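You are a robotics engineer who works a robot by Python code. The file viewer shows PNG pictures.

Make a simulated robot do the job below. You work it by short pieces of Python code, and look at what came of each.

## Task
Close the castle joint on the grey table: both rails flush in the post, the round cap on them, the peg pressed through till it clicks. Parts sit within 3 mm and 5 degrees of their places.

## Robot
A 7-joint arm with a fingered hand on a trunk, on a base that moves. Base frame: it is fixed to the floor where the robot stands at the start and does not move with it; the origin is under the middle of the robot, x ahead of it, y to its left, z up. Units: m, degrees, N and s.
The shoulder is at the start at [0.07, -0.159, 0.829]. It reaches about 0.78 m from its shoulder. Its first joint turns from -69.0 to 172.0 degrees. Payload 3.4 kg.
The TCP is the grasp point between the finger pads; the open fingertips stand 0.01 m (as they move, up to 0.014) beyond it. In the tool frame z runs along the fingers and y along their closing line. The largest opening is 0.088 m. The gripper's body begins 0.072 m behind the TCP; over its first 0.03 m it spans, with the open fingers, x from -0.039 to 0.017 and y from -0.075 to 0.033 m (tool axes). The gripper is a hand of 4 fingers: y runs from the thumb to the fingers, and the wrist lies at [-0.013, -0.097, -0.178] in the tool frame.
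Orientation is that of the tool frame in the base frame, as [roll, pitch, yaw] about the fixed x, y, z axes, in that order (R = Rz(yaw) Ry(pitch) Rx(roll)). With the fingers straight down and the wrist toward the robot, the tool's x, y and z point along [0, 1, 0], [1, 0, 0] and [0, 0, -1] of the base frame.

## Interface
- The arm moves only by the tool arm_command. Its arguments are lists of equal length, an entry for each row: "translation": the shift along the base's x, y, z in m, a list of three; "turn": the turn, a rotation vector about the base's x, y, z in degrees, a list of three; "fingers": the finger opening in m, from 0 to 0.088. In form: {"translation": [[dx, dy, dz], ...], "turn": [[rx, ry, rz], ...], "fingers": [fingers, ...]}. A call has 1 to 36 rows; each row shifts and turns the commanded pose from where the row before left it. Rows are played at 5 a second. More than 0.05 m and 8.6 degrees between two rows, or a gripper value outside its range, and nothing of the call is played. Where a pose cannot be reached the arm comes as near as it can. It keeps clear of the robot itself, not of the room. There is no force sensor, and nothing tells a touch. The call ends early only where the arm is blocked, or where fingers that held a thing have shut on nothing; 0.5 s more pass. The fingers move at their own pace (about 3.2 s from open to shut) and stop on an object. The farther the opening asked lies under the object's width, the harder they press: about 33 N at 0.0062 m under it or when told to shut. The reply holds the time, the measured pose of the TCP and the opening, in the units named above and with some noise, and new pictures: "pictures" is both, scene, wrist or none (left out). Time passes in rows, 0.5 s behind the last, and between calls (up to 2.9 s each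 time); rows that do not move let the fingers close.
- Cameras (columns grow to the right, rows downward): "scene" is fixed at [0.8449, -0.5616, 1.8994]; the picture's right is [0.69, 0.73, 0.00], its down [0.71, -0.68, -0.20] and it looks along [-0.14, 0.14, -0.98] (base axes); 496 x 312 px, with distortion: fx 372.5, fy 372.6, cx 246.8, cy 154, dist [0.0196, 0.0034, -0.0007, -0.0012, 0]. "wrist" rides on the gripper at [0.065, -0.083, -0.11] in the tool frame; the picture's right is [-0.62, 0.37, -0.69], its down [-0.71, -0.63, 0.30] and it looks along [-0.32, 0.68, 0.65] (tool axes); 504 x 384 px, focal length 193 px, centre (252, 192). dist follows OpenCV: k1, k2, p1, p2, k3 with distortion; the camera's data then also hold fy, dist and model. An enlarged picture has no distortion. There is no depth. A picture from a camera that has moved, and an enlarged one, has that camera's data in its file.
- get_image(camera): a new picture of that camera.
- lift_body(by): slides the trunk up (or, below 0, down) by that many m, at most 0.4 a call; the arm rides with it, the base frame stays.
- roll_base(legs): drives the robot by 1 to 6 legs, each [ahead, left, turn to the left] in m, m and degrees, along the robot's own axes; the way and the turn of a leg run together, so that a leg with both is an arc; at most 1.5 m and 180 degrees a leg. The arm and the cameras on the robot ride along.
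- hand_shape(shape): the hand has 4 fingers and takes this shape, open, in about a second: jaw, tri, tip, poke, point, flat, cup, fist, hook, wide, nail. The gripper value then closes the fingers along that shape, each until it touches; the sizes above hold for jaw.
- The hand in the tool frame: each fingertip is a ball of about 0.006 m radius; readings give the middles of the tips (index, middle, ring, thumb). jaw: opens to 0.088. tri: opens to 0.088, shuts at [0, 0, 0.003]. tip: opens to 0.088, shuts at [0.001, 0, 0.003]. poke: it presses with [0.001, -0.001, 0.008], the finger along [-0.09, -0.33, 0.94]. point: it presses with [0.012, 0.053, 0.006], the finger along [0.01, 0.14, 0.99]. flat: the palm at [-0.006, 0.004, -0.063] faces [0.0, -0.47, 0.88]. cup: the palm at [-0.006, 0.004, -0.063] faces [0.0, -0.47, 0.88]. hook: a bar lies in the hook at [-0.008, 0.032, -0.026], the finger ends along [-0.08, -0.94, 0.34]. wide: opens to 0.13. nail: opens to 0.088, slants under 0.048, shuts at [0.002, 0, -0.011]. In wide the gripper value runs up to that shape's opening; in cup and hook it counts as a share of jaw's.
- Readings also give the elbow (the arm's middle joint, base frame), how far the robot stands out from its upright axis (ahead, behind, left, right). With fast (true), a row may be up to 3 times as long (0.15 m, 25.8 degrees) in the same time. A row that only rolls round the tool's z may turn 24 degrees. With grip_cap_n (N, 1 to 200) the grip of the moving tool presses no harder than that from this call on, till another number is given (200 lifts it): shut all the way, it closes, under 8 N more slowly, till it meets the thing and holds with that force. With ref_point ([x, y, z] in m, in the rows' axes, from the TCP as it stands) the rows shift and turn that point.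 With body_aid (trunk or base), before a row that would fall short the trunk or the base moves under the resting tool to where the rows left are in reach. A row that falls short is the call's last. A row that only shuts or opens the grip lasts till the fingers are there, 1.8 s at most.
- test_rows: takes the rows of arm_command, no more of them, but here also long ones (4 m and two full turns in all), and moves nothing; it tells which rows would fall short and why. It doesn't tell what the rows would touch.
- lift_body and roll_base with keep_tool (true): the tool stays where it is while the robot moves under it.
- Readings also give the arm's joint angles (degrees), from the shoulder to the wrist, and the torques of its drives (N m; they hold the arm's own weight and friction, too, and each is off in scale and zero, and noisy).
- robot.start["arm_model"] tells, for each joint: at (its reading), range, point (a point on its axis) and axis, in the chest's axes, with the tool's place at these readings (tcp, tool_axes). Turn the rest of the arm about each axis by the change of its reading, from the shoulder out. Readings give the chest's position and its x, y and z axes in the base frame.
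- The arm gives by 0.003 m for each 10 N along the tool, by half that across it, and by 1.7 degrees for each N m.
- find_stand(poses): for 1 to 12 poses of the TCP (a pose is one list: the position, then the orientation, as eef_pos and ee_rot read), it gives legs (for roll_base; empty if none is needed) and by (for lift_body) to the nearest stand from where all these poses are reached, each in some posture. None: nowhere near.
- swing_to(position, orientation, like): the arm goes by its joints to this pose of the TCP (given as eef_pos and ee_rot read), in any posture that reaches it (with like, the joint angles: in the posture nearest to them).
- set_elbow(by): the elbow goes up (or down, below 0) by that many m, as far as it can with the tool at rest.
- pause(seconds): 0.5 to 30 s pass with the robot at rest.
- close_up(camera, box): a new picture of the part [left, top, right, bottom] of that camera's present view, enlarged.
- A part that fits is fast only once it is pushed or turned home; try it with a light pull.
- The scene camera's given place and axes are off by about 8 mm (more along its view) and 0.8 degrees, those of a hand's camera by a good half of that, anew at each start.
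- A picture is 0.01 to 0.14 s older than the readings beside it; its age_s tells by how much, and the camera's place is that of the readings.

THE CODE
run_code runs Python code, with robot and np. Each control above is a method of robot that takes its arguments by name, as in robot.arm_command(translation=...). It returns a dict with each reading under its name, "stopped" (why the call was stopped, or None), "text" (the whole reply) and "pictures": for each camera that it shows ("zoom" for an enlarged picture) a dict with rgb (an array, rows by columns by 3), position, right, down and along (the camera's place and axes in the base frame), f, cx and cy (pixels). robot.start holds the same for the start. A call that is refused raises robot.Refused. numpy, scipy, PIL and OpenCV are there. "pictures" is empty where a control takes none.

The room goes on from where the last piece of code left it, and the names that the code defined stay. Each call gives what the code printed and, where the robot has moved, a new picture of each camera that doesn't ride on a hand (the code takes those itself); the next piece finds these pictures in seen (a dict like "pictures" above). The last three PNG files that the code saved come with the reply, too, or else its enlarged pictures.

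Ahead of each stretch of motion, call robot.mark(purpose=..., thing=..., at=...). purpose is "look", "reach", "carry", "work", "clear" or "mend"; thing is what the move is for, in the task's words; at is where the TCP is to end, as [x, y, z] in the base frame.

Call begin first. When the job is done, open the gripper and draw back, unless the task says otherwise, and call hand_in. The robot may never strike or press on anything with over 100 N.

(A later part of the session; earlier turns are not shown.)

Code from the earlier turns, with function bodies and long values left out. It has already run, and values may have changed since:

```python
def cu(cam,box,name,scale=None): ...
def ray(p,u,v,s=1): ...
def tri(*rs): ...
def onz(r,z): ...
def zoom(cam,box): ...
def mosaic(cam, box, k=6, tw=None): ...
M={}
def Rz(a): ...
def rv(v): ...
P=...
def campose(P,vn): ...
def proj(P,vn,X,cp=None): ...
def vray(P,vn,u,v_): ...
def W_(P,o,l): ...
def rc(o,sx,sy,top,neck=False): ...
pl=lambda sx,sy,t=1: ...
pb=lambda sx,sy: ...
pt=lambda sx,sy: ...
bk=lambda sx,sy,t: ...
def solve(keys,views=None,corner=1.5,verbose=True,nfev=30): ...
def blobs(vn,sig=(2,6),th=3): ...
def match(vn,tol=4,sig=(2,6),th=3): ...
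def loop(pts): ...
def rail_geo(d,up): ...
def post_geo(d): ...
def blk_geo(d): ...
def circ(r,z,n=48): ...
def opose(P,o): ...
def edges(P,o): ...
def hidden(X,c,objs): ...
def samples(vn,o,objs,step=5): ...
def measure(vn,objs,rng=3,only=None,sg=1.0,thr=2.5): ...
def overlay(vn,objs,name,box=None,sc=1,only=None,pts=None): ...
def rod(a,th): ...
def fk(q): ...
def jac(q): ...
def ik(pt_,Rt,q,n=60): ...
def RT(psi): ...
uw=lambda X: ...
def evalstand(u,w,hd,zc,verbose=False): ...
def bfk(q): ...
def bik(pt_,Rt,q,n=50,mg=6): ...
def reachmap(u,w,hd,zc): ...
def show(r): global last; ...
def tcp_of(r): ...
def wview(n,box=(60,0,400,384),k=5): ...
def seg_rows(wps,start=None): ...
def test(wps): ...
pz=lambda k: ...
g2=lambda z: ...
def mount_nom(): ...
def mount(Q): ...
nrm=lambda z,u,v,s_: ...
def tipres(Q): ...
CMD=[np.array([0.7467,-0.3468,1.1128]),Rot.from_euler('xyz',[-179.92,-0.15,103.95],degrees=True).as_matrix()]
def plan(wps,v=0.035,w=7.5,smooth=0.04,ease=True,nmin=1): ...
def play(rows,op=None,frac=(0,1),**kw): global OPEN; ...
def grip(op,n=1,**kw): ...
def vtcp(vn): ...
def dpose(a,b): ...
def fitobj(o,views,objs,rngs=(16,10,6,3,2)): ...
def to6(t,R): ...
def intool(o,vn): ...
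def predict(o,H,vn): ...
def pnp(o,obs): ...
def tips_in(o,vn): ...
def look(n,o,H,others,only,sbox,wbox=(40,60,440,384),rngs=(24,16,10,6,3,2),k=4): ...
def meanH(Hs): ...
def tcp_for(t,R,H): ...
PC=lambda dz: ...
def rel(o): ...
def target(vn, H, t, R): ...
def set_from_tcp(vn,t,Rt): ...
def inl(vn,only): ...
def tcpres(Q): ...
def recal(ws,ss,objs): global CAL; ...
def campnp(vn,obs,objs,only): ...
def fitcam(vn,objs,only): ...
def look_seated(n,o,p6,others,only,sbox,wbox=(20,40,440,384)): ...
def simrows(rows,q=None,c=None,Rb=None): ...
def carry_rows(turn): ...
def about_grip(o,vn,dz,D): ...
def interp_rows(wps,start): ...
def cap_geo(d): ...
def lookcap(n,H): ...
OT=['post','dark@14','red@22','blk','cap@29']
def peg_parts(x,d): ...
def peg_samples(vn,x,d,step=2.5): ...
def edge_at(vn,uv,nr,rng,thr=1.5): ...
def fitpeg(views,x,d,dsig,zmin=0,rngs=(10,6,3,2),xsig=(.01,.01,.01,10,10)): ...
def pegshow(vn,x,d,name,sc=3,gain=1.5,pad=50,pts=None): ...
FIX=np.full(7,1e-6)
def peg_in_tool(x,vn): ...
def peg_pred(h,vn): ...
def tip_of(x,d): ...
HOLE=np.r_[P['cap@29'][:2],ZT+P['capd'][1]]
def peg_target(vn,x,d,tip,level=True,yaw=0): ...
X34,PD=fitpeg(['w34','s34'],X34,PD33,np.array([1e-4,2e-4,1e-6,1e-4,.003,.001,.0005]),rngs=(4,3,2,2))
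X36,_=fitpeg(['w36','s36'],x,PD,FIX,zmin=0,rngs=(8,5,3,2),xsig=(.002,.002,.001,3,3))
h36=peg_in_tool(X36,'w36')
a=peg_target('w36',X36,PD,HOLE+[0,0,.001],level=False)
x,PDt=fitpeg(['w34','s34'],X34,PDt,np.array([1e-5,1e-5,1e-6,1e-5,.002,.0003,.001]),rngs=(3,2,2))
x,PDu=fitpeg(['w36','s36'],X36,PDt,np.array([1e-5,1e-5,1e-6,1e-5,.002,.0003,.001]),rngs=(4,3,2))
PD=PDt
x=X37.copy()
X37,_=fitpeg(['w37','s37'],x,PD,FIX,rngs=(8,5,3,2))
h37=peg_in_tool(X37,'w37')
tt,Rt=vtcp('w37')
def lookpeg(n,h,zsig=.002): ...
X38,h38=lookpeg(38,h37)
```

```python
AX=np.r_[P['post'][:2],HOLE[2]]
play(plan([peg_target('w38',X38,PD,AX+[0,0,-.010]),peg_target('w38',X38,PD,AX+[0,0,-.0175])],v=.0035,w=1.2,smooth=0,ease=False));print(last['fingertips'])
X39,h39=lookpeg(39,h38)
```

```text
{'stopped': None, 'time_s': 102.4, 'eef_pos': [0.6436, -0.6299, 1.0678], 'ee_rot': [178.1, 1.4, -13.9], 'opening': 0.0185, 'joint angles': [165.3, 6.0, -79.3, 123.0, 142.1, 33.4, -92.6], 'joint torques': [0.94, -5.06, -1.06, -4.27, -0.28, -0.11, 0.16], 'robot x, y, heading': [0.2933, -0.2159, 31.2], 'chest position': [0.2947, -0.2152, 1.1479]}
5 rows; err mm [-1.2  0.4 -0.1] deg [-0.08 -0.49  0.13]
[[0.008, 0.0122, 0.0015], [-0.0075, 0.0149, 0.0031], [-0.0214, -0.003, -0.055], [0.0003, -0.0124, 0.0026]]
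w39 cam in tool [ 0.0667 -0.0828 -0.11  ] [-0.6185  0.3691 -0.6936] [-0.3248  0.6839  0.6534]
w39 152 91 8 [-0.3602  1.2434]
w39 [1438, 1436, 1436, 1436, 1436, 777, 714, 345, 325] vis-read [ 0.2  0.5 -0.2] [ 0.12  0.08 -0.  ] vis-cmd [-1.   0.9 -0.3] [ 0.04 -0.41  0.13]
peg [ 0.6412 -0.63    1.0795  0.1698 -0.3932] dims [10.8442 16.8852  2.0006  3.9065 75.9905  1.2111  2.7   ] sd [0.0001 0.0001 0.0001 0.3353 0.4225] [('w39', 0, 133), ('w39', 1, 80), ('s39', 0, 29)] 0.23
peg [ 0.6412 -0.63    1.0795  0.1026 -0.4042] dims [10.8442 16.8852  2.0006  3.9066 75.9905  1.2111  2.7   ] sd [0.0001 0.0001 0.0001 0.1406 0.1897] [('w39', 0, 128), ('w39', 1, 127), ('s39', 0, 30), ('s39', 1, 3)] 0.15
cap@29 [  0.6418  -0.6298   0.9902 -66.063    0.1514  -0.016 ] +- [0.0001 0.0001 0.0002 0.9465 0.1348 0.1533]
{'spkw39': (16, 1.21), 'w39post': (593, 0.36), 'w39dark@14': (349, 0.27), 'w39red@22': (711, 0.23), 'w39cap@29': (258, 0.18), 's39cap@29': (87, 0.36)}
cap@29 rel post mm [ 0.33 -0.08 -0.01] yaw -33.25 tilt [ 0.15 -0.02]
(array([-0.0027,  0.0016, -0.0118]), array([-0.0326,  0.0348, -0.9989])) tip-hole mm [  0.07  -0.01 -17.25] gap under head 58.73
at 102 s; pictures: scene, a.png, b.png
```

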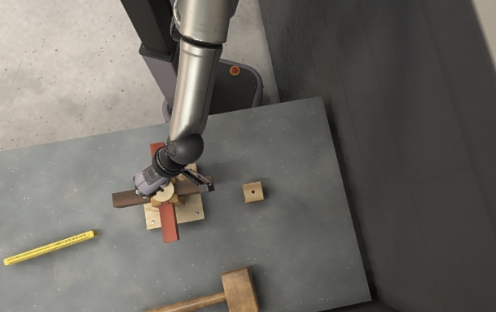

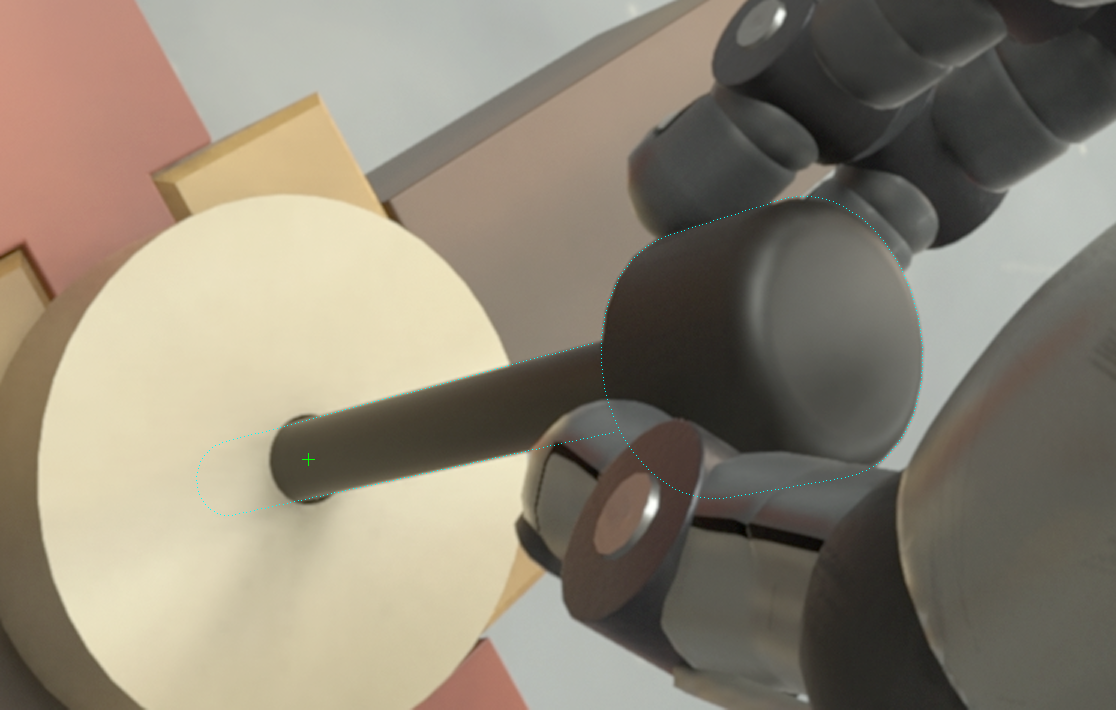

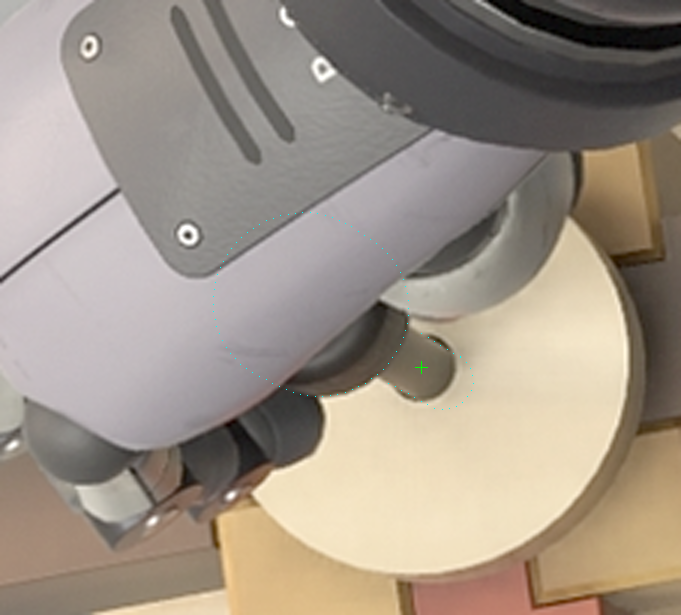

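```python
play(plan([peg_target('w39',X39,PD,AX+[0,0,-.0625])],v=.008));print(last['fingertips'])
X40,h40=lookpeg(40,h39)
import shutil;shutil.copy('a.png','c.png')
if tip_of(X40,PD)[2]-HOLE[2]<-.055:
    robot.mark(purpose='clear',thing='peg',at=CMD[0].tolist())
    grip(0.034);h=(h40[0]+[0,0,.003],h40[1]);X41,h41=lookpeg(41,h,zsig=.01)
```

```text
{'stopped': None, 'time_s': 104.6, 'eef_pos': [0.642, -0.6292, 1.0241], 'ee_rot': [177.8, 1.9, -13.9], 'opening': 0.0109, 'joint angles': [157.8, 10.9, -78.6, 125.9, 141.8, 24.1, -87.1], 'joint torques': [1.79, -4.23, -1.52, -2.77, -0.23, -0.01, 0.13], 'robot x, y, heading': [0.2933, -0.2158, 31.2], 'chest position': [0.2944, -0.2146, 1.1476]}
8 rows; err mm [-3.   1.2  1.5] deg [-0.15 -0.33  0.14]
[[0.0069, 0.0082, 0.0015], [-0.0079, 0.0081, 0.0001], [-0.0214, -0.003, -0.055], [0.001, -0.0039, 0.0]]
w40 cam in tool [ 0.0649 -0.083  -0.1091] [-0.6219  0.3675 -0.6916] [-0.3234  0.6838  0.6542]
w40 152 75 7 [ 2.1489 -0.7283]
w40 [1303, 1234, 1234, 1233, 1223, 661, 634, 270, 177] vis-read [ 0.   1.2 -1. ] [-0.31  0.14  0.04] vis-cmd [-3.   2.5  0.5] [-0.46 -0.19  0.18]
peg [ 0.6409 -0.6283  1.0372 -1.579   2.0948] dims [10.8443 16.8852  2.0006  3.9066 75.9905  1.2111  2.7   ] sd [0.0003 0.0002 0.0002 1.0042 1.2333] [('w40', 0, 35), ('s40', 0, 16)] 0.66
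peg [ 0.6414 -0.6277  1.0372 -4.2291  4.9005] dims [10.8443 16.8852  2.0006  3.9066 75.9905  1.2111  2.7   ] sd [0.0002 0.0002 0.0002 0.9539 1.1025] [('w40', 0, 29), ('s40', 0, 18)] 0.52
cap@29 [  0.6409  -0.6309   0.9897 -64.0219   0.0112  -0.2149] +- [0.0001 0.     0.0001 1.4521 0.1081 0.1162]
{'spkw40': (14, 2.41), 'w40post': (513, 0.43), 'w40dark@14': (318, 0.22), 'w40red@22': (745, 0.16), 'w40cap@29': (258, 0.2), 's40cap@29': (65, 0.35)}
cap@29 rel post mm [-1.05  0.1  -0.49] yaw -31.21 tilt [ 0.01 -0.21]
(array([-0.0011,  0.0006, -0.0141]), array([ 0.0312, -0.0478, -0.9984])) tip-hole mm [ -7.35  -3.69 -58.96] gap under head 16.44
{'stopped': None, 'time_s': 105.8, 'eef_pos': [0.6428, -0.6286, 1.0224], 'ee_rot': [177.8, 1.9, -13.9], 'opening': 0.0338, 'joint angles': [157.7, 11.0, -78.6, 125.9, 141.8, 24.0, -87.0], 'joint torques': [2.49, -6.12, -1.98, -3.58, -0.18, 0.06, 0.1], 'robot x, y, heading': [0.2933, -0.2159, 31.2], 'chest position': [0.2954, -0.2159, 1.1483]}
1 rows; err mm [-2.2  1.8 -0.2] deg [-0.15 -0.33  0.14]
[[0.007, 0.0235, 0.0036], [-0.0073, 0.0228, 0.0028], [-0.0208, -0.0054, -0.0452], [-0.0003, -0.0231, 0.0017]]
w41 cam in tool [ 0.0645 -0.081  -0.1088] [-0.6204  0.3687 -0.6922] [-0.3252  0.6821  0.6548]
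w41 152 78 4 [-0.8034  1.3302]
w41 [1376, 1376, 1376, 1376, 1221, 633, 601, 219, 136] vis-read [-1.1 -0.5 -0.7] [ 0.08 -0.05  0.01] vis-cmd [-3.4  1.4 -1. ] [-0.07 -0.39  0.15]
peg [ 0.6395 -0.6293  1.0274 -0.5953 11.5538] dims [10.8443 16.8852  2.0006  3.9066 75.9905  1.2111  2.7   ] sd [0.0003 0.0003 0.0003 1.3966 1.0003] [('w41', 0, 18), ('s41', 0, 24)] 0.55
peg [ 0.6389 -0.6298  1.0269  1.71    9.9987] dims [10.8443 16.8852  2.0006  3.9066 75.9905  1.2111  2.7   ] sd [0.0003 0.0003 0.0003 1.8371 1.1908] [('w41', 0, 15), ('s41', 0, 26)] 0.48
cap@29 [  0.6409  -0.6311   0.9901 -64.2062   0.3225  -0.0667] +- [0.0001 0.0001 0.0001 1.2805 0.0899 0.1223]
{'spkw41': (8, 1.45), 'w41post': (655, 0.39), 'w41dark@14': (322, 0.29), 'w41red@22': (684, 0.19), 'w41cap@29': (246, 0.2), 's41cap@29': (71, 0.37)}
cap@29 rel post mm [-1.21 -0.05 -0.12] yaw -31.39 tilt [ 0.32 -0.07]
(array([-0.0026,  0.0016, -0.0051]), array([ 0.1435,  0.0235, -0.9894])) tip-hole mm [-18.09   4.03 -68.4 ] gap under head 6.14
at 106 s; pictures: scene, c.png, a.png, b.png
```

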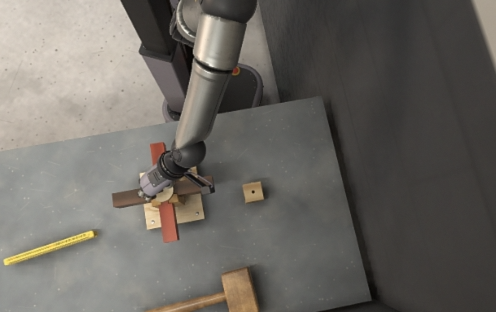

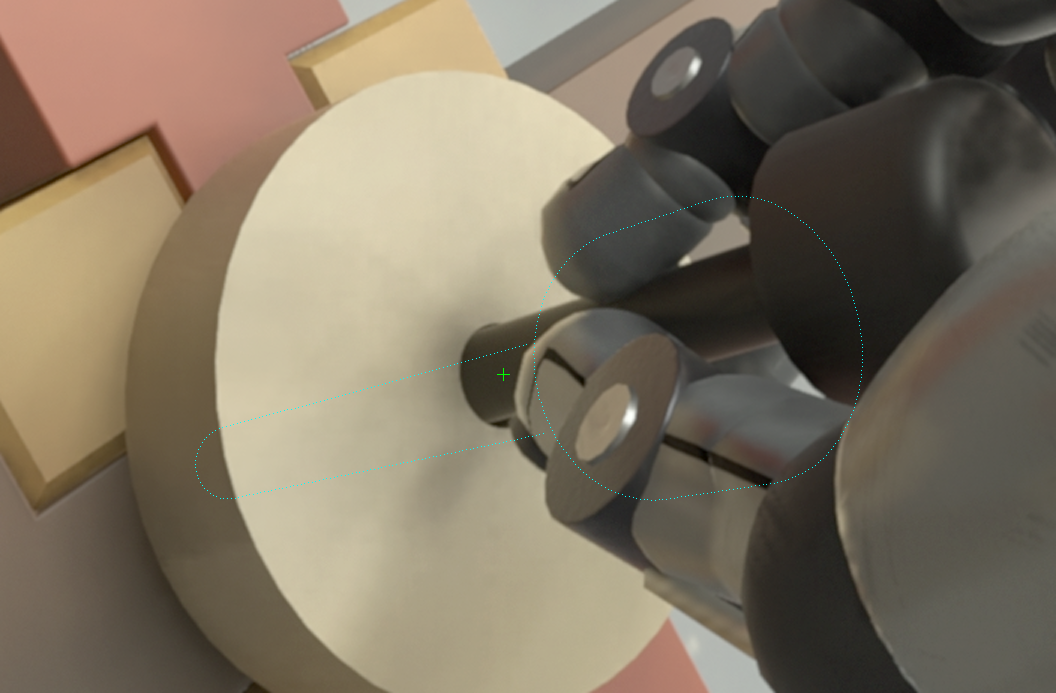

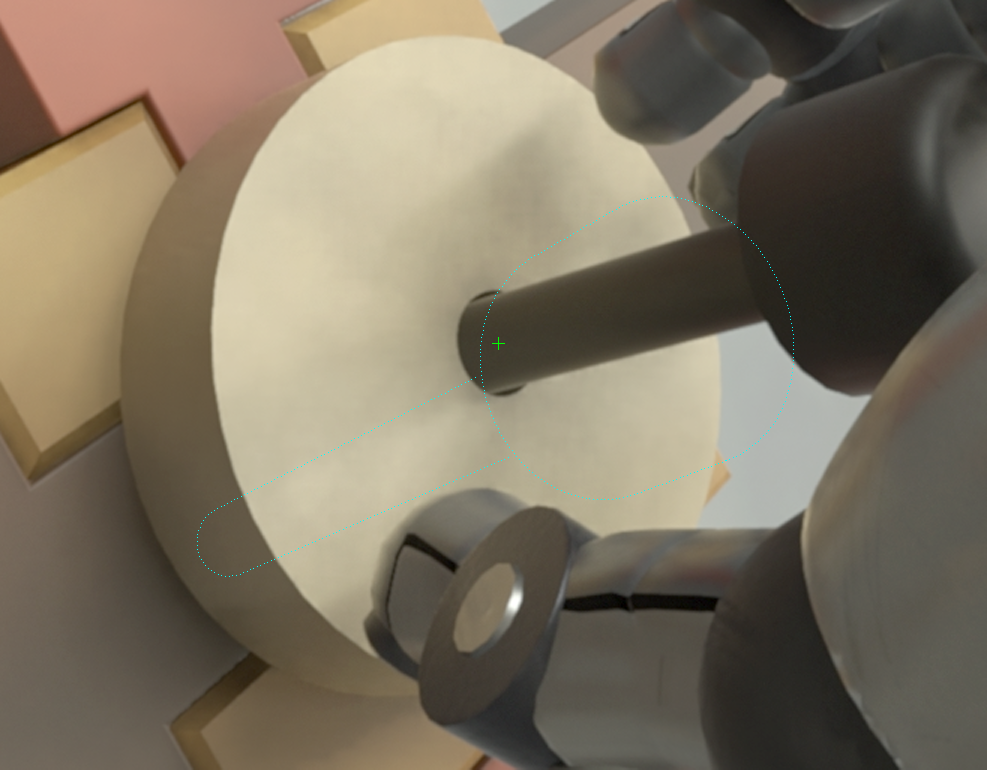

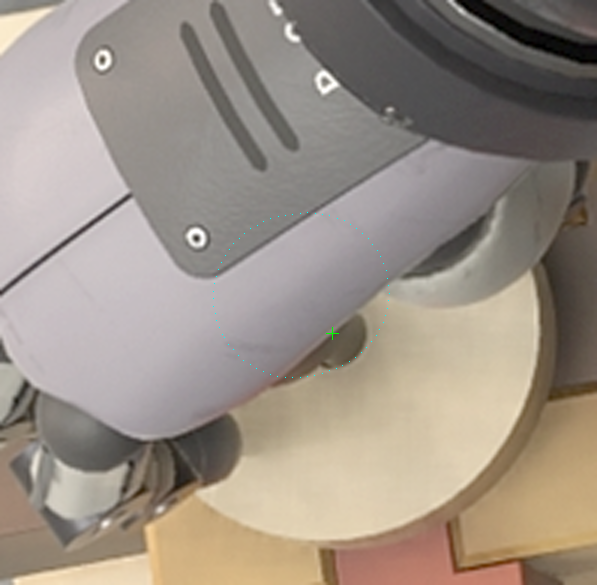

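```python
x=np.r_[HOLE[:2]+[-.0005,-.0005],HOLE[2]+.0445+PD[1],0,0]
X41,_=fitpeg(['w41'],x,PD,FIX,zmin=HOLE[2]+.002,rngs=(16,10,6,3),xsig=(.002,.002,.004,2,2))
X41,_=fitpeg(['w41','s41'],X41,PD,FIX,zmin=HOLE[2]+.001,rngs=(3,2),xsig=(.002,.002,.004,2,2))
def at_depth(x,dz):
    a=rv([x[3],x[4],0])[:,2];p_=x[:3]+a*(HOLE[2]+dz-x[2])/a[2];return ((p_-PC(0))@Rz(P['post'][2])*1000)[:2].round(2)
print('depth',(HOLE[2]-tip_of(X41,PD)[2])*1000,[at_depth(X41,z) for z in(.06,0,-.014,-.032)],peg_in_tool(X41,'w41'))
pegshow('w41',X41,PD,'a',2,pad=100,gain=1.8)
for o in('dark','red'):
    k=[a for a in OT if a.startswith(o)][0];P[o+'@41']=P[k].copy()
A=['post','dark@41','red@41','cap@29'];wview('w41b',(0,20,440,384),k=5);M['s41b']=mosaic('scene',[105,132,220,250]);fitcam('w41b',A,['post'])
for o in A[1:]: fitobj(o,['w41b','s41b'],A,(4,2));rel(o)
overlay('w41b',A,'b',sc=.75)
```

```text
peg [ 0.6422 -0.6304  1.0665 -0.7247  0.7008] dims [10.8443 16.8852  2.0006  3.9065 75.9905  1.2111  2.7   ] sd [0.0004 0.0003 0.0001 1.0543 1.2712] [('w41', 0, 40), ('w41', 1, 111)] 0.65
peg [ 0.6422 -0.6303  1.0665 -0.7121  0.6841] dims [10.8443 16.8852  2.0006  3.9065 75.9905  1.2111  2.7   ] sd [0.0002 0.0001 0.0001 0.0727 0.0881] [('w41', 0, 35), ('w41', 1, 114), ('s41', 0, 8)] 0.56
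depth 30.226998079174837 [array([ 0.11, -0.72]), array([-0.9 , -0.52]), array([-1.14, -0.47]), array([-1.44, -0.41])] (array([-0.0006,  0.0028, -0.0448]), array([-0.024 ,  0.0218, -0.9995]))
w41b cam in tool [ 0.0645 -0.081  -0.1088] [-0.6204  0.3687 -0.6922] [-0.3252  0.6821  0.6548]
w41b 152 117 11 [-0.5327  1.4893]
w41b [606, 602, 602, 601, 601, 601, 399, 310, 147] vis-read [-1.1 -0.4 -0.5] [ 0.1  -0.07  0.04] vis-cmd [-3.4  1.4 -0.7] [-0.05 -0.4   0.18]
dark@41 [   0.6418   -0.6304    0.9408 -122.7906    0.2328   -0.0075] +- [0.     0.0001 0.0001 0.0151 0.0297 0.0612]
{'spkw41b': (22, 1.0), 'w41bpost': (709, 0.21), 'w41bdark@41': (392, 0.12), 's41bdark@41': (215, 0.26)}
dark@41 rel post mm [ -0.09  -0.38 -49.41] yaw 0.02 tilt [ 0.23 -0.01]
red@41 [  0.6417  -0.63     0.9543 -32.8897   0.2931  -0.0105] +- [0.     0.     0.     0.0125 0.0351 0.0213]
{'spkw41b': (22, 1.0), 'w41bpost': (709, 0.21), 'w41bdark@41': (392, 0.12), 's41bdark@41': (215, 0.26), 'w41bred@41': (793, 0.11), 's41bred@41': (246, 0.42)}
red@41 rel post mm [  0.11  -0.13 -35.86] yaw -0.08 tilt [ 0.29 -0.01]
cap@29 [  0.6411  -0.631    0.9905 -72.8541   0.2711   0.0588] +- [0.0001 0.0001 0.0001 1.2107 0.1309 0.1586]
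{'spkw41b': (22, 1.0), 'w41bpost': (709, 0.21), 'w41bdark@41': (392, 0.12), 's41bdark@41': (215, 0.26), 'w41bred@41': (793, 0.11), 's41bred@41': (246, 0.42), 'w41bcap@29': (199, 0.2), 's41bcap@29': (69, 0.24)}
cap@29 rel post mm [-1.01 -0.12  0.34] yaw -40.04 tilt [0.27 0.06]
at 106 s; pictures: a.png, b.png
```

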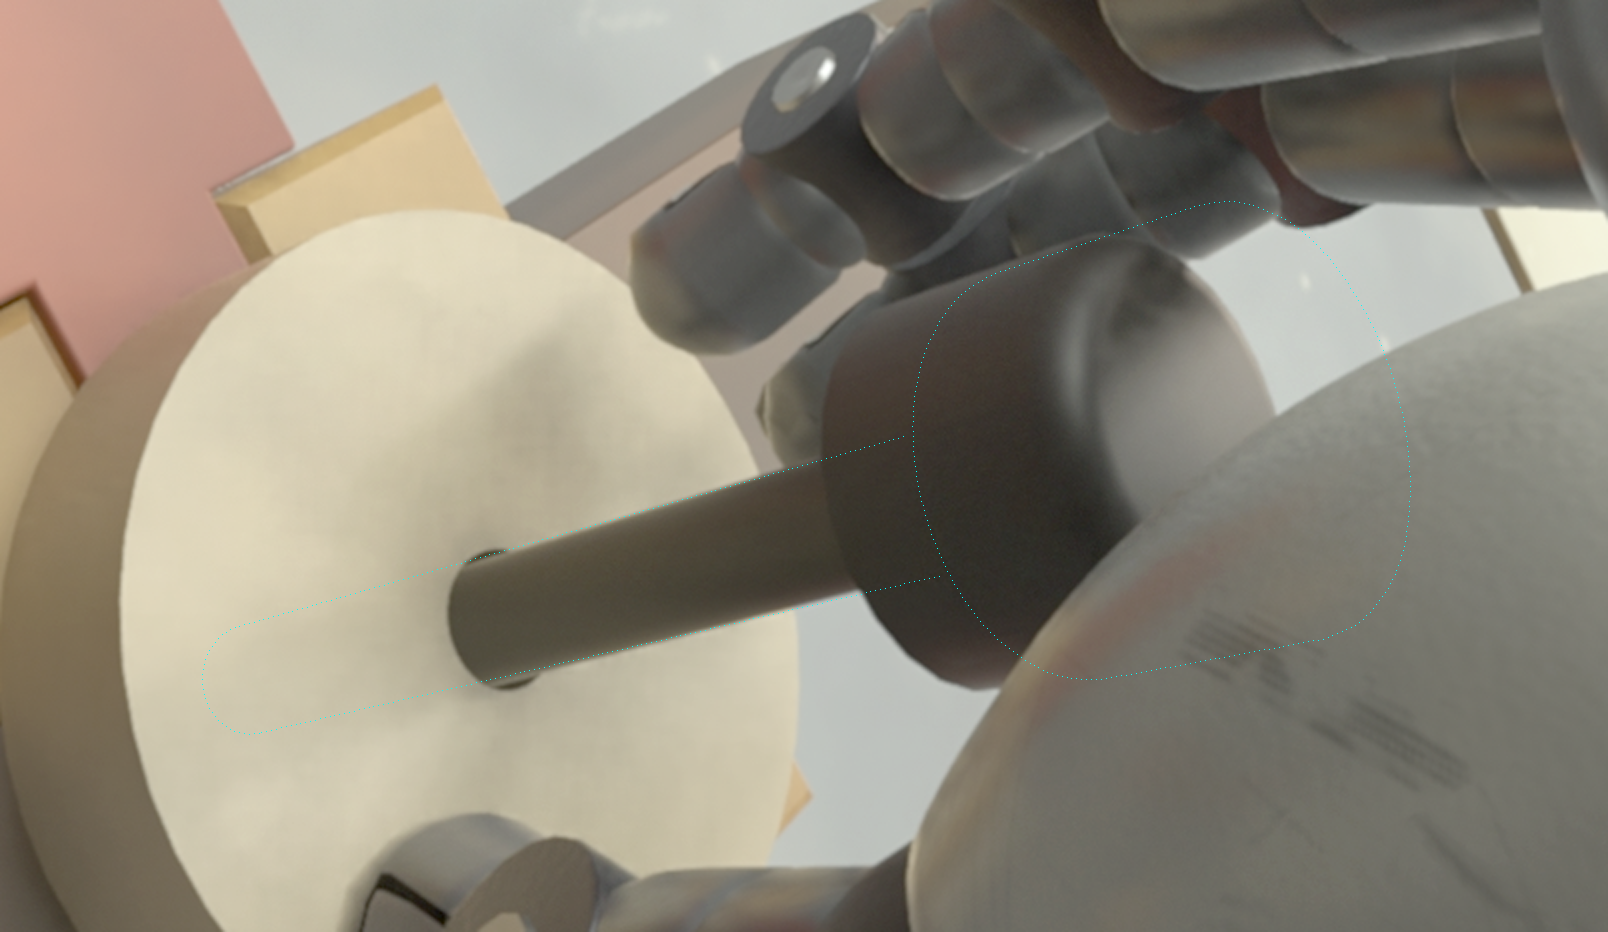

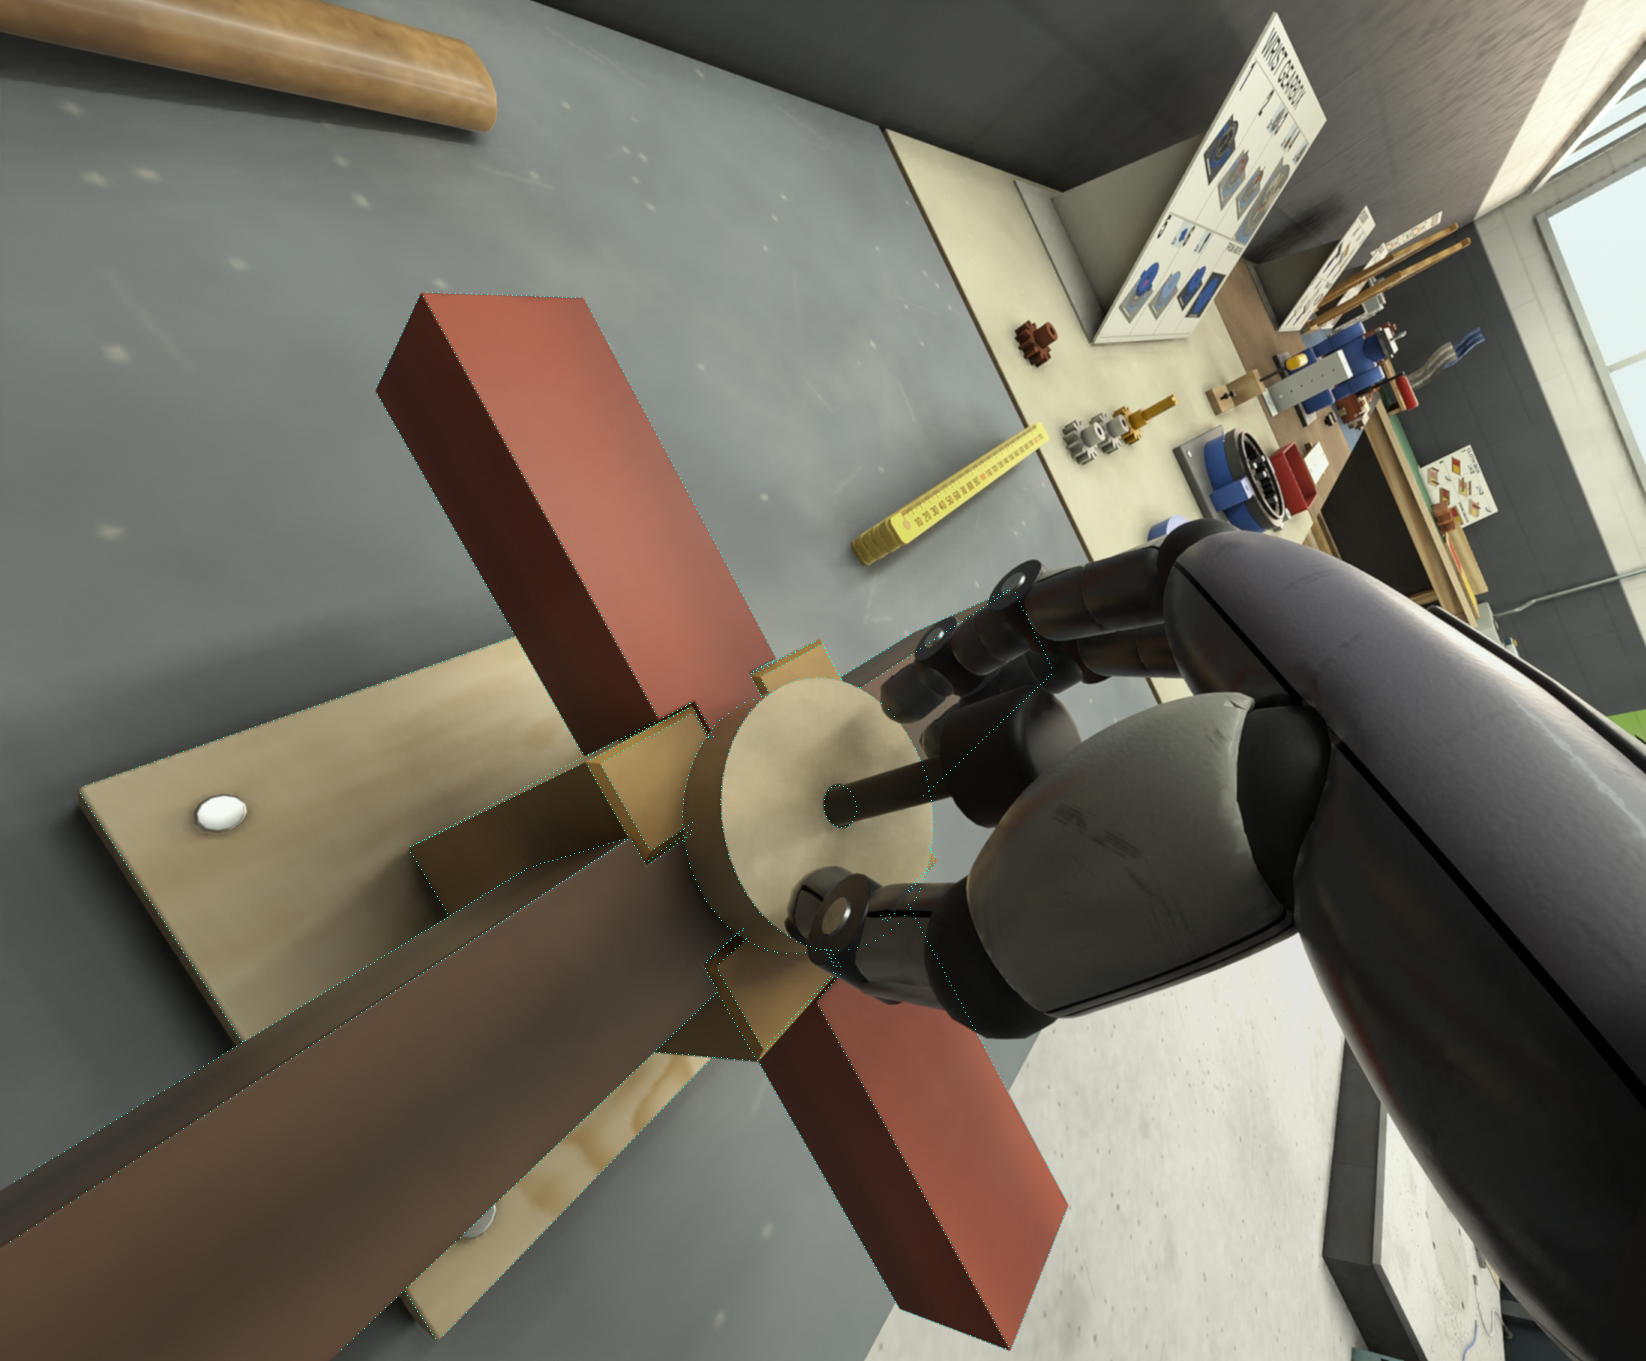

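```python
import io,contextlib
def peg_score(vn,x):
    sc=0
    for uv,nr,z in peg_samples(vn,x,PD):
        k=z>HOLE[2]
        if k.sum(): m,_=edge_at(vn,uv[k],nr[k],1.5);sc+=len(m)
    return sc
def findpeg(wn,sn,gaps):
    best=[]
    for g in gaps:
        x=np.r_[HOLE[:2],HOLE[2]+g+PD[1],0,0]
        try:
            with contextlib.redirect_stdout(io.StringIO()): x,_=fitpeg([wn],x,PD,FIX,zmin=HOLE[2]+.001,rngs=(10,5,2),xsig=(.0006,.0006,.004,.4,.4))
            best.append((peg_score(wn,x),x))
        except Exception as e: pass
    best.sort(key=lambda a:-a[0]);print([(a,round((b[2]-PD[1]-HOLE[2])*1000,1)) for a,b in best[:4]])
    x,_=fitpeg([wn,sn],best[0][1],PD,FIX,zmin=HOLE[2]+.001,rngs=(3,2),xsig=(.001,.001,.004,.7,.7))
    print('depth',round((HOLE[2]-tip_of(x,PD)[2])*1000,1),'gap',round((x[2]-PD[1]-HOLE[2])*1000,1),[at_depth(x,z) for z in(x[2]-HOLE[2],0,-.014,-.032)]);return x
X41=findpeg('w41','s41',np.arange(.03,.046,.002));pegshow('w41',X41,PD,'a',2,pad=100,gain=1.8)
X40=findpeg('w40','s40',np.arange(.03,.046,.002));print(peg_in_tool(X41,'w41'))
```

```text
[(224, np.float64(37.0)), (213, np.float64(37.1)), (213, np.float64(36.9)), (139, np.float64(42.9))]
peg [ 0.6401 -0.6324  1.058   1.1741 -0.9714] dims [10.8442 16.8852  2.0006  3.9066 75.9905  1.2111  2.7   ] sd [0.0001 0.0001 0.0001 0.211  0.3018] [('w41', 0, 138), ('w41', 1, 108), ('s41', 0, 15)] 0.43
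depth 38.8 gap 37.2 [array([-2.71, -0.05]), array([-1.28, -0.22]), array([-0.91, -0.26]), array([-0.43, -0.32])]
[(100, np.float64(39.1)), (85, np.float64(38.3)), (79, np.float64(41.5)), (72, np.float64(43.1))]
peg [ 0.641  -0.6323  1.0596  0.9273  0.2399] dims [10.8443 16.8852  2.0006  3.9066 75.9905  1.2111  2.7   ] sd [0.0003 0.0002 0.0003 0.3432 0.4479] [('w40', 0, 51), ('w40', 1, 52), ('s40', 0, 8)] 0.3
depth 37.2 gap 38.8 [array([-2.14, -0.8 ]), array([-1.51, -0.11]), array([-1.35,  0.06]), array([-1.15,  0.28])]
(array([-0.0019,  0.0049, -0.0361]), array([-0.0441,  0.0606, -0.9972]))
at 106 s; pictures: a.png
```

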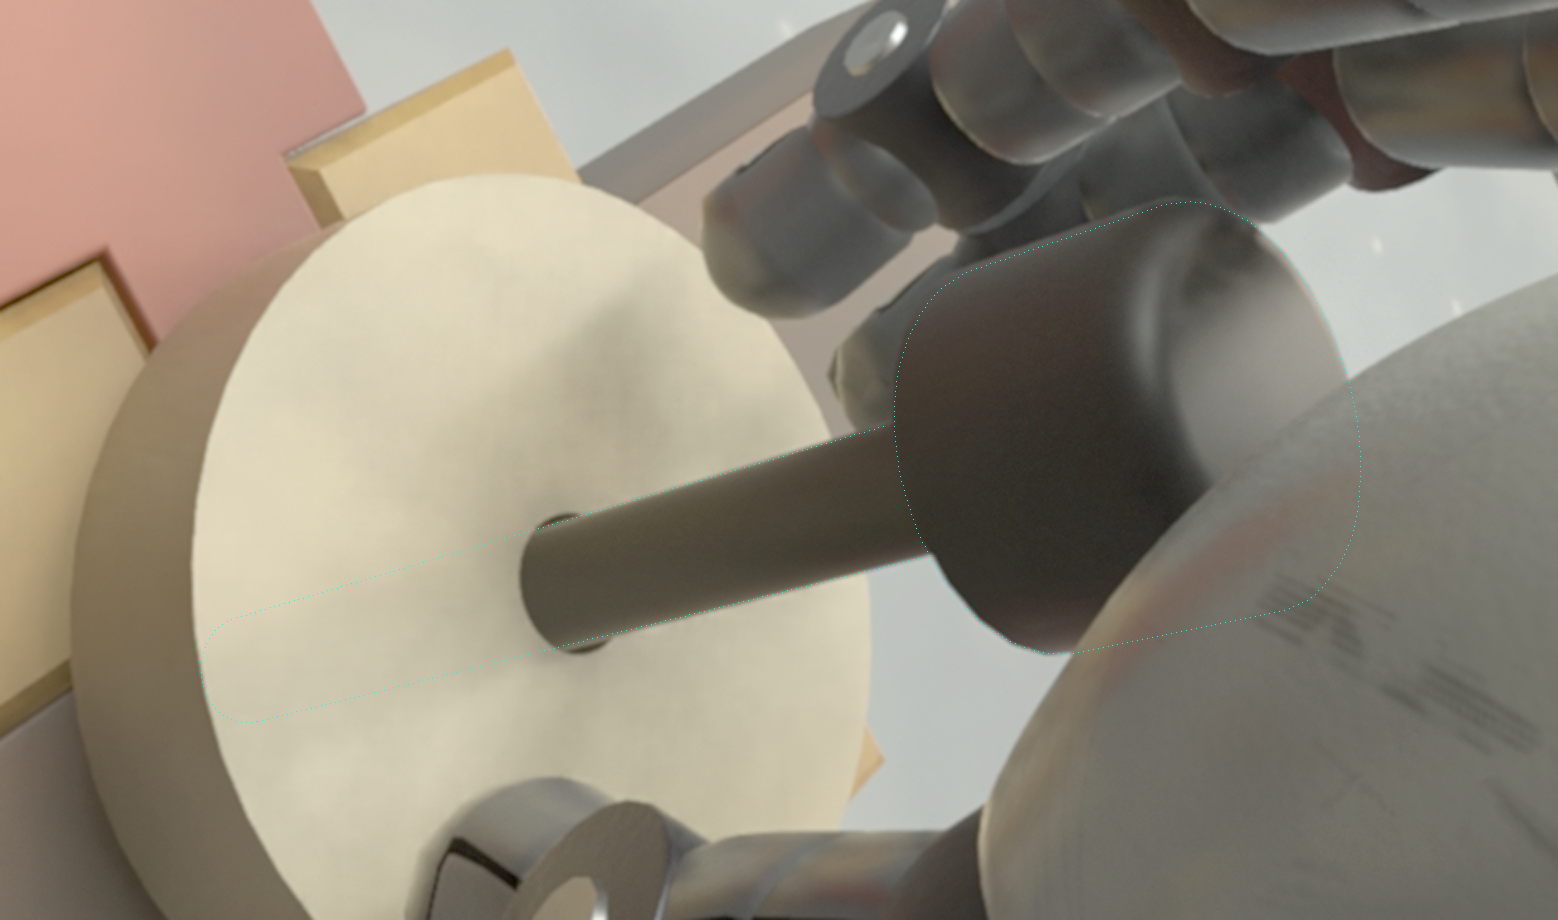

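```python
R0_=RT(-104);dn=np.array([-.06,-.17,1.]);dn/=np.linalg.norm(dn);ax=np.cross(dn,[0,0,1]);Rk=R0_@rv(ax/np.linalg.norm(ax)*np.degrees(np.arcsin(np.linalg.norm(ax))));print(Rk@dn)
tt,Rt=vtcp('w41');OFF=CMD[0]-tt
TIPK=np.array([.0015,.001,.0025])
Xtop=np.r_[P['post'][:2]*.6+X41[:2]*.4,X41[2]]
Xh=Xtop+[0,0,.006+.010]-Rk@TIPK+OFF
wps=[(CMD[0]+CMD[1]@[-.002,.004,0]+[0,0,.03],CMD[1]),(Xh,Rk)]
test(wps+[(Xh-[0,0,.065],Rk)])
robot.mark(purpose='reach',thing='peg',at=(Xh-[0,0,.01]).tolist())
play(plan(wps,v=.02,w=5,smooth=.006),0.044,frac=(0,.3))
show(robot.hand_shape(shape='poke'));print(last['text'])
wview('w42',(60,100,380,340),k=6);M['s42']=mosaic('scene',[122,164,205,216]);fitcam('w42',OT,OT[:3])
X42=findpeg('w42','s42',np.r_[np.arange(.002,.042,.003),.037]);pegshow('w42',X42,PD,'a',1.5,pad=200,gain=1.8)
```

```text
[-0. -0. -1.]
every row is in reach
fingertips at the last pose, as now bent (base frame): [[0.645, -0.656, 1.014], [0.632, -0.653, 1.013], [0.625, -0.614, 1.055], [0.65, -0.611, 1.007]]
{'stopped': None, 'time_s': 107.6, 'eef_pos': [0.6417, -0.6284, 1.0754], 'ee_rot': [170.3, -3.5, -13.7], 'opening': 0.0432, 'joint angles': [155.6, 0.2, -81.5, 129.6, 141.7, 22.5, -85.4], 'joint torques': [2.13, -4.87, -2.15, -3.74, -0.28, -0.04, 0.14], 'robot x, y, heading': [0.2933, -0.2158, 31.2], 'chest position': [0.2953, -0.2158, 1.1478]}
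6 rows; err mm [-1.4  2.2 -1.7] deg [-0.08 -0.1   0.01]
{'stopped': None, 'time_s': 109.2, 'eef_pos': [0.6418, -0.6283, 1.0757], 'ee_rot': [170.4, -3.6, -13.7], 'opening': 0.0, 'joint angles': [155.6, 0.1, -81.5, 129.6, 141.7, 22.5, -85.3], 'joint torques': [2.58, -4.59, -2.08, -3.86, -0.19, 0.05, 0.07], 'robot x, y, heading': [0.2933, -0.2158, 31.2], 'chest position': [0.2953, -0.2157, 1.1478]}
time_s: 109.2
eef_pos: [0.6418, -0.6283, 1.0757]
ee_rot: [170.4, -3.6, -13.7]
opening: 0.0
shape: poke
fingertips: [[0.0011, 0.006, 0.0045], [-0.0083, -0.0028, -0.0349], [-0.0203, -0.0062, -0.0396], [0.0099, 0.0023, -0.032]]
joint angles: [155.6, 0.1, -81.5, 129.6, 141.7, 22.5, -85.3]
joint torques: [2.58, -4.59, -2.08, -3.86, -0.19, 0.05, 0.07]
elbow: [0.5522, -0.2774, 1.4012]
trunk travel left (down, up): [-0.771, 0.069]
robot x, y, heading: [0.2933, -0.2158, 31.2]
stands out: [0.257, 0.26, 0.261, 0.558]
chest position: [0.2953, -0.2157, 1.1478]
chest axes: [[0.8548, 0.5189, 0.0001], [-0.5189, 0.8548, 0.0014], [0.0007, -0.0012, 1.0]]
w42 cam in tool [ 0.0647 -0.0815 -0.1114] [-0.6202  0.3666 -0.6936] [-0.3242  0.6853  0.6521]
w42 152 112 16 [-0.6765  1.3145]
w42 [1321, 1321, 1320, 1315, 1280, 905, 611, 607, 316] vis-read [-0.6 -0.7  0.6] [-0.05 -0.05  0.02] vis-cmd [-1.9  1.6 -0.8] [-0.05 -0.27  0.04]
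[(266, np.float64(37.2)), (266, np.float64(37.2)), (265, np.float64(37.2)), (264, np.float64(37.2))]
peg [ 0.6407 -0.6324  1.058   1.0409 -0.2423] dims [10.8443 16.8852  2.0007  3.9065 75.9905  1.2111  2.7   ] sd [0.0001 0.0001 0.0001 0.3458 0.3461] [('w42', 0, 201), ('w42', 1, 64), ('s42', 0, 52)] 0.22
depth 38.8 gap 37.2 [array([-2.39, -0.52]), array([-1.44, -0.18]), array([-1.19, -0.09]), array([-0.87,  0.02])]
at 109 s; pictures: scene, a.png
```

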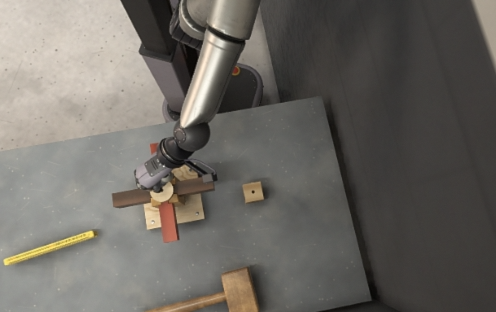

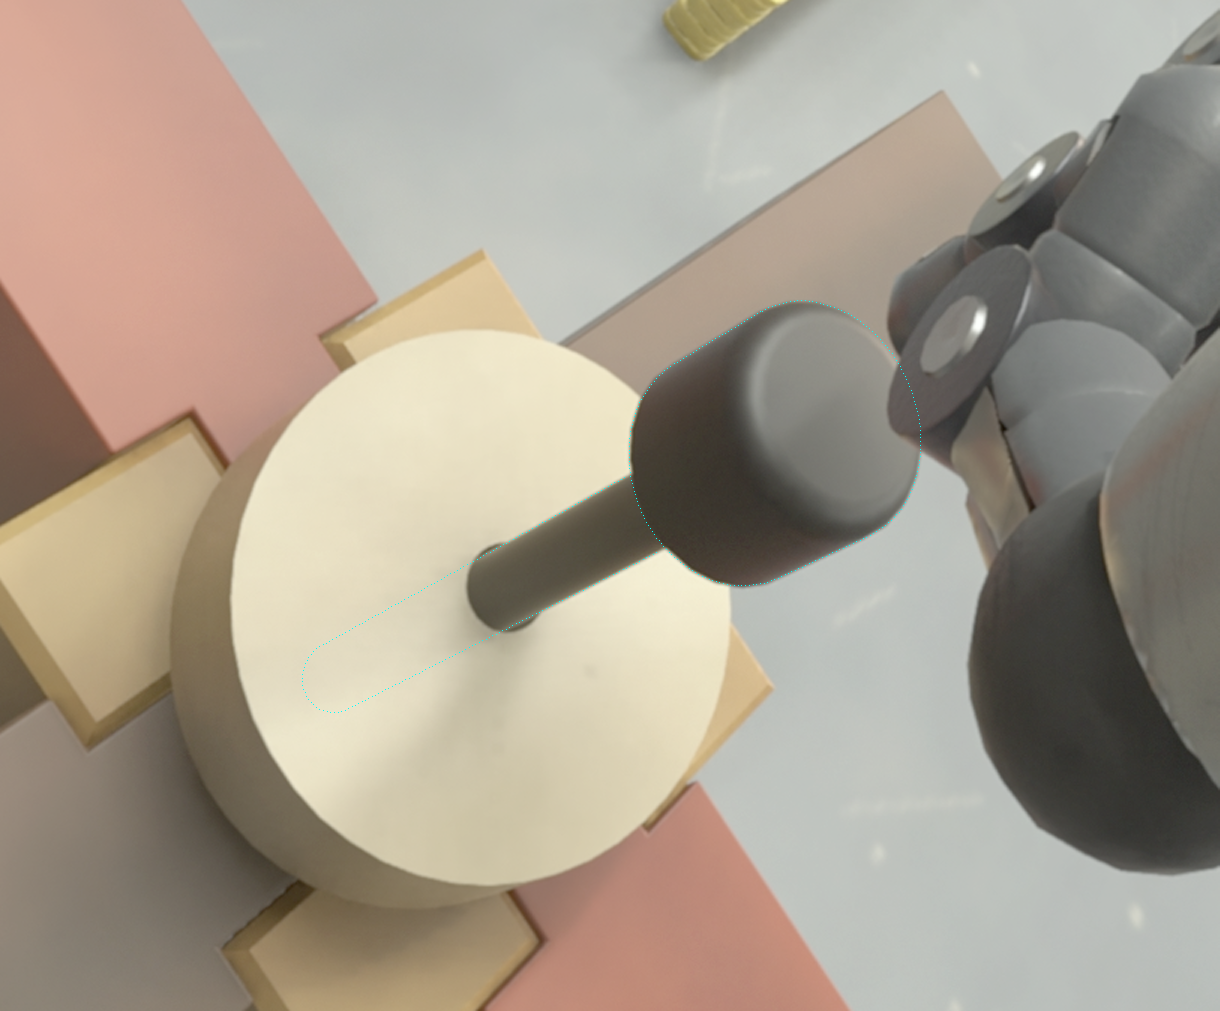

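```python
OPEN=0.0
def poke_target(vn,top,tipk):
    tt,Rt=vtcp(vn);return CMD[0]+(top+[0,0,.006]-(tt+Rt@tipk)),CMD[1]
tk=np.array([.0011,.005,.004])
robot.mark(purpose='work',thing='peg',at=PC(.04).tolist())
a=poke_target('w42',X42[:3]+[0,0,.001],tk);b=poke_target('w42',np.r_[X42[:2]*.6+P['post'][:2]*.4,X42[2]-.009],tk)
play(plan([a,b],v=.005,smooth=0,ease=False),grip_cap_n=200);print(last['fingertips'])
def lookpress(n,gaps):
    wn,sn='w%d'%n,'s%d'%n
    wview(wn,(60,100,380,340),k=6);M[sn]=mosaic('scene',[122,164,205,216]);fitcam(wn,OT,OT[:3]);fitobj('cap@29',[wn,sn],OT,(8,4,2));rel('cap@29');HOLE[:2]=P['cap@29'][:2]
    x=findpeg(wn,sn,gaps);tt,Rt=vtcp(wn);f=tt+Rt@np.array(last['fingertips'][0]);print('finger-top mm',((f-x[:3])*1000).round(1))
    pegshow(wn,x,PD,'a',1.5,pad=170,gain=1.8,pts=f);pegshow(sn,x,PD,'b',3,pad=70,pts=f);return x
X43=lookpress(43,np.arange(.024,.04,.003))
```

```text
{'stopped': None, 'time_s': 110.7, 'eef_pos': [0.6429, -0.626, 1.0644], 'ee_rot': [170.0, -4.0, -13.6], 'opening': 0.0, 'joint angles': [152.9, 1.3, -80.8, 130.8, 141.4, 19.4, -82.3], 'joint torques': [2.77, -0.44, -0.62, 0.09, 0.16, 0.28, -0.12], 'robot x, y, heading': [0.2934, -0.2158, 31.2], 'chest position': [0.2946, -0.2143, 1.1482]}
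4 rows; err mm [-0.   1.3  5.6] deg [-0.49 -0.51  0.09]
[[0.0014, -0.0023, 0.0023], [-0.0079, -0.0036, -0.0387], [-0.0212, -0.006, -0.0463], [0.005, -0.003, -0.035]]
w43 cam in tool [ 0.0645 -0.0814 -0.1093] [-0.6213  0.3683 -0.6915] [-0.3236  0.6829  0.6547]
w43 152 111 16 [-0.3687  1.472 ]
w43 [1356, 1355, 1355, 1355, 1325, 714, 680, 505, 333] vis-read [-1.1 -0.  -1.2] [ 0.11 -0.1  -0.02] vis-cmd [-1.2  1.3  4.4] [-0.38 -0.62  0.07]
cap@29 [  0.6413  -0.6304   0.9901 -85.7566   0.1038   0.1151] +- [0.0001 0.0001 0.0001 0.7195 0.134  0.1221]
{'spkw43': (32, 1.23), 'w43post': (586, 0.37), 'w43dark@14': (368, 0.48), 'w43red@22': (663, 0.21), 'w43cap@29': (259, 0.21), 's43cap@29': (85, 0.24)}
cap@29 rel post mm [-0.38 -0.   -0.04] yaw 37.06 tilt [0.1  0.12]
[(243, np.float64(34.9)), (242, np.float64(35.0)), (130, np.float64(38.2)), (124, np.float64(31.5))]
peg [ 0.6414 -0.6292  1.0559  0.0216 -0.5657] dims [10.8443 16.8852  2.0007  3.9065 75.9905  1.2111  2.7   ] sd [0.0001 0.0001 0.0001 0.3468 0.311 ] [('w43', 0, 179), ('w43', 1, 65), ('s43', 0, 47)] 0.24
depth 40.8 gap 35.1 [array([0.66, 0.53]), array([0.95, 0.11]), array([ 1.03, -0.  ]), array([ 1.13, -0.15])]
finger-top mm [2.3 4.6 4.8]
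at 111 s; pictures: scene, a.png, b.png
```

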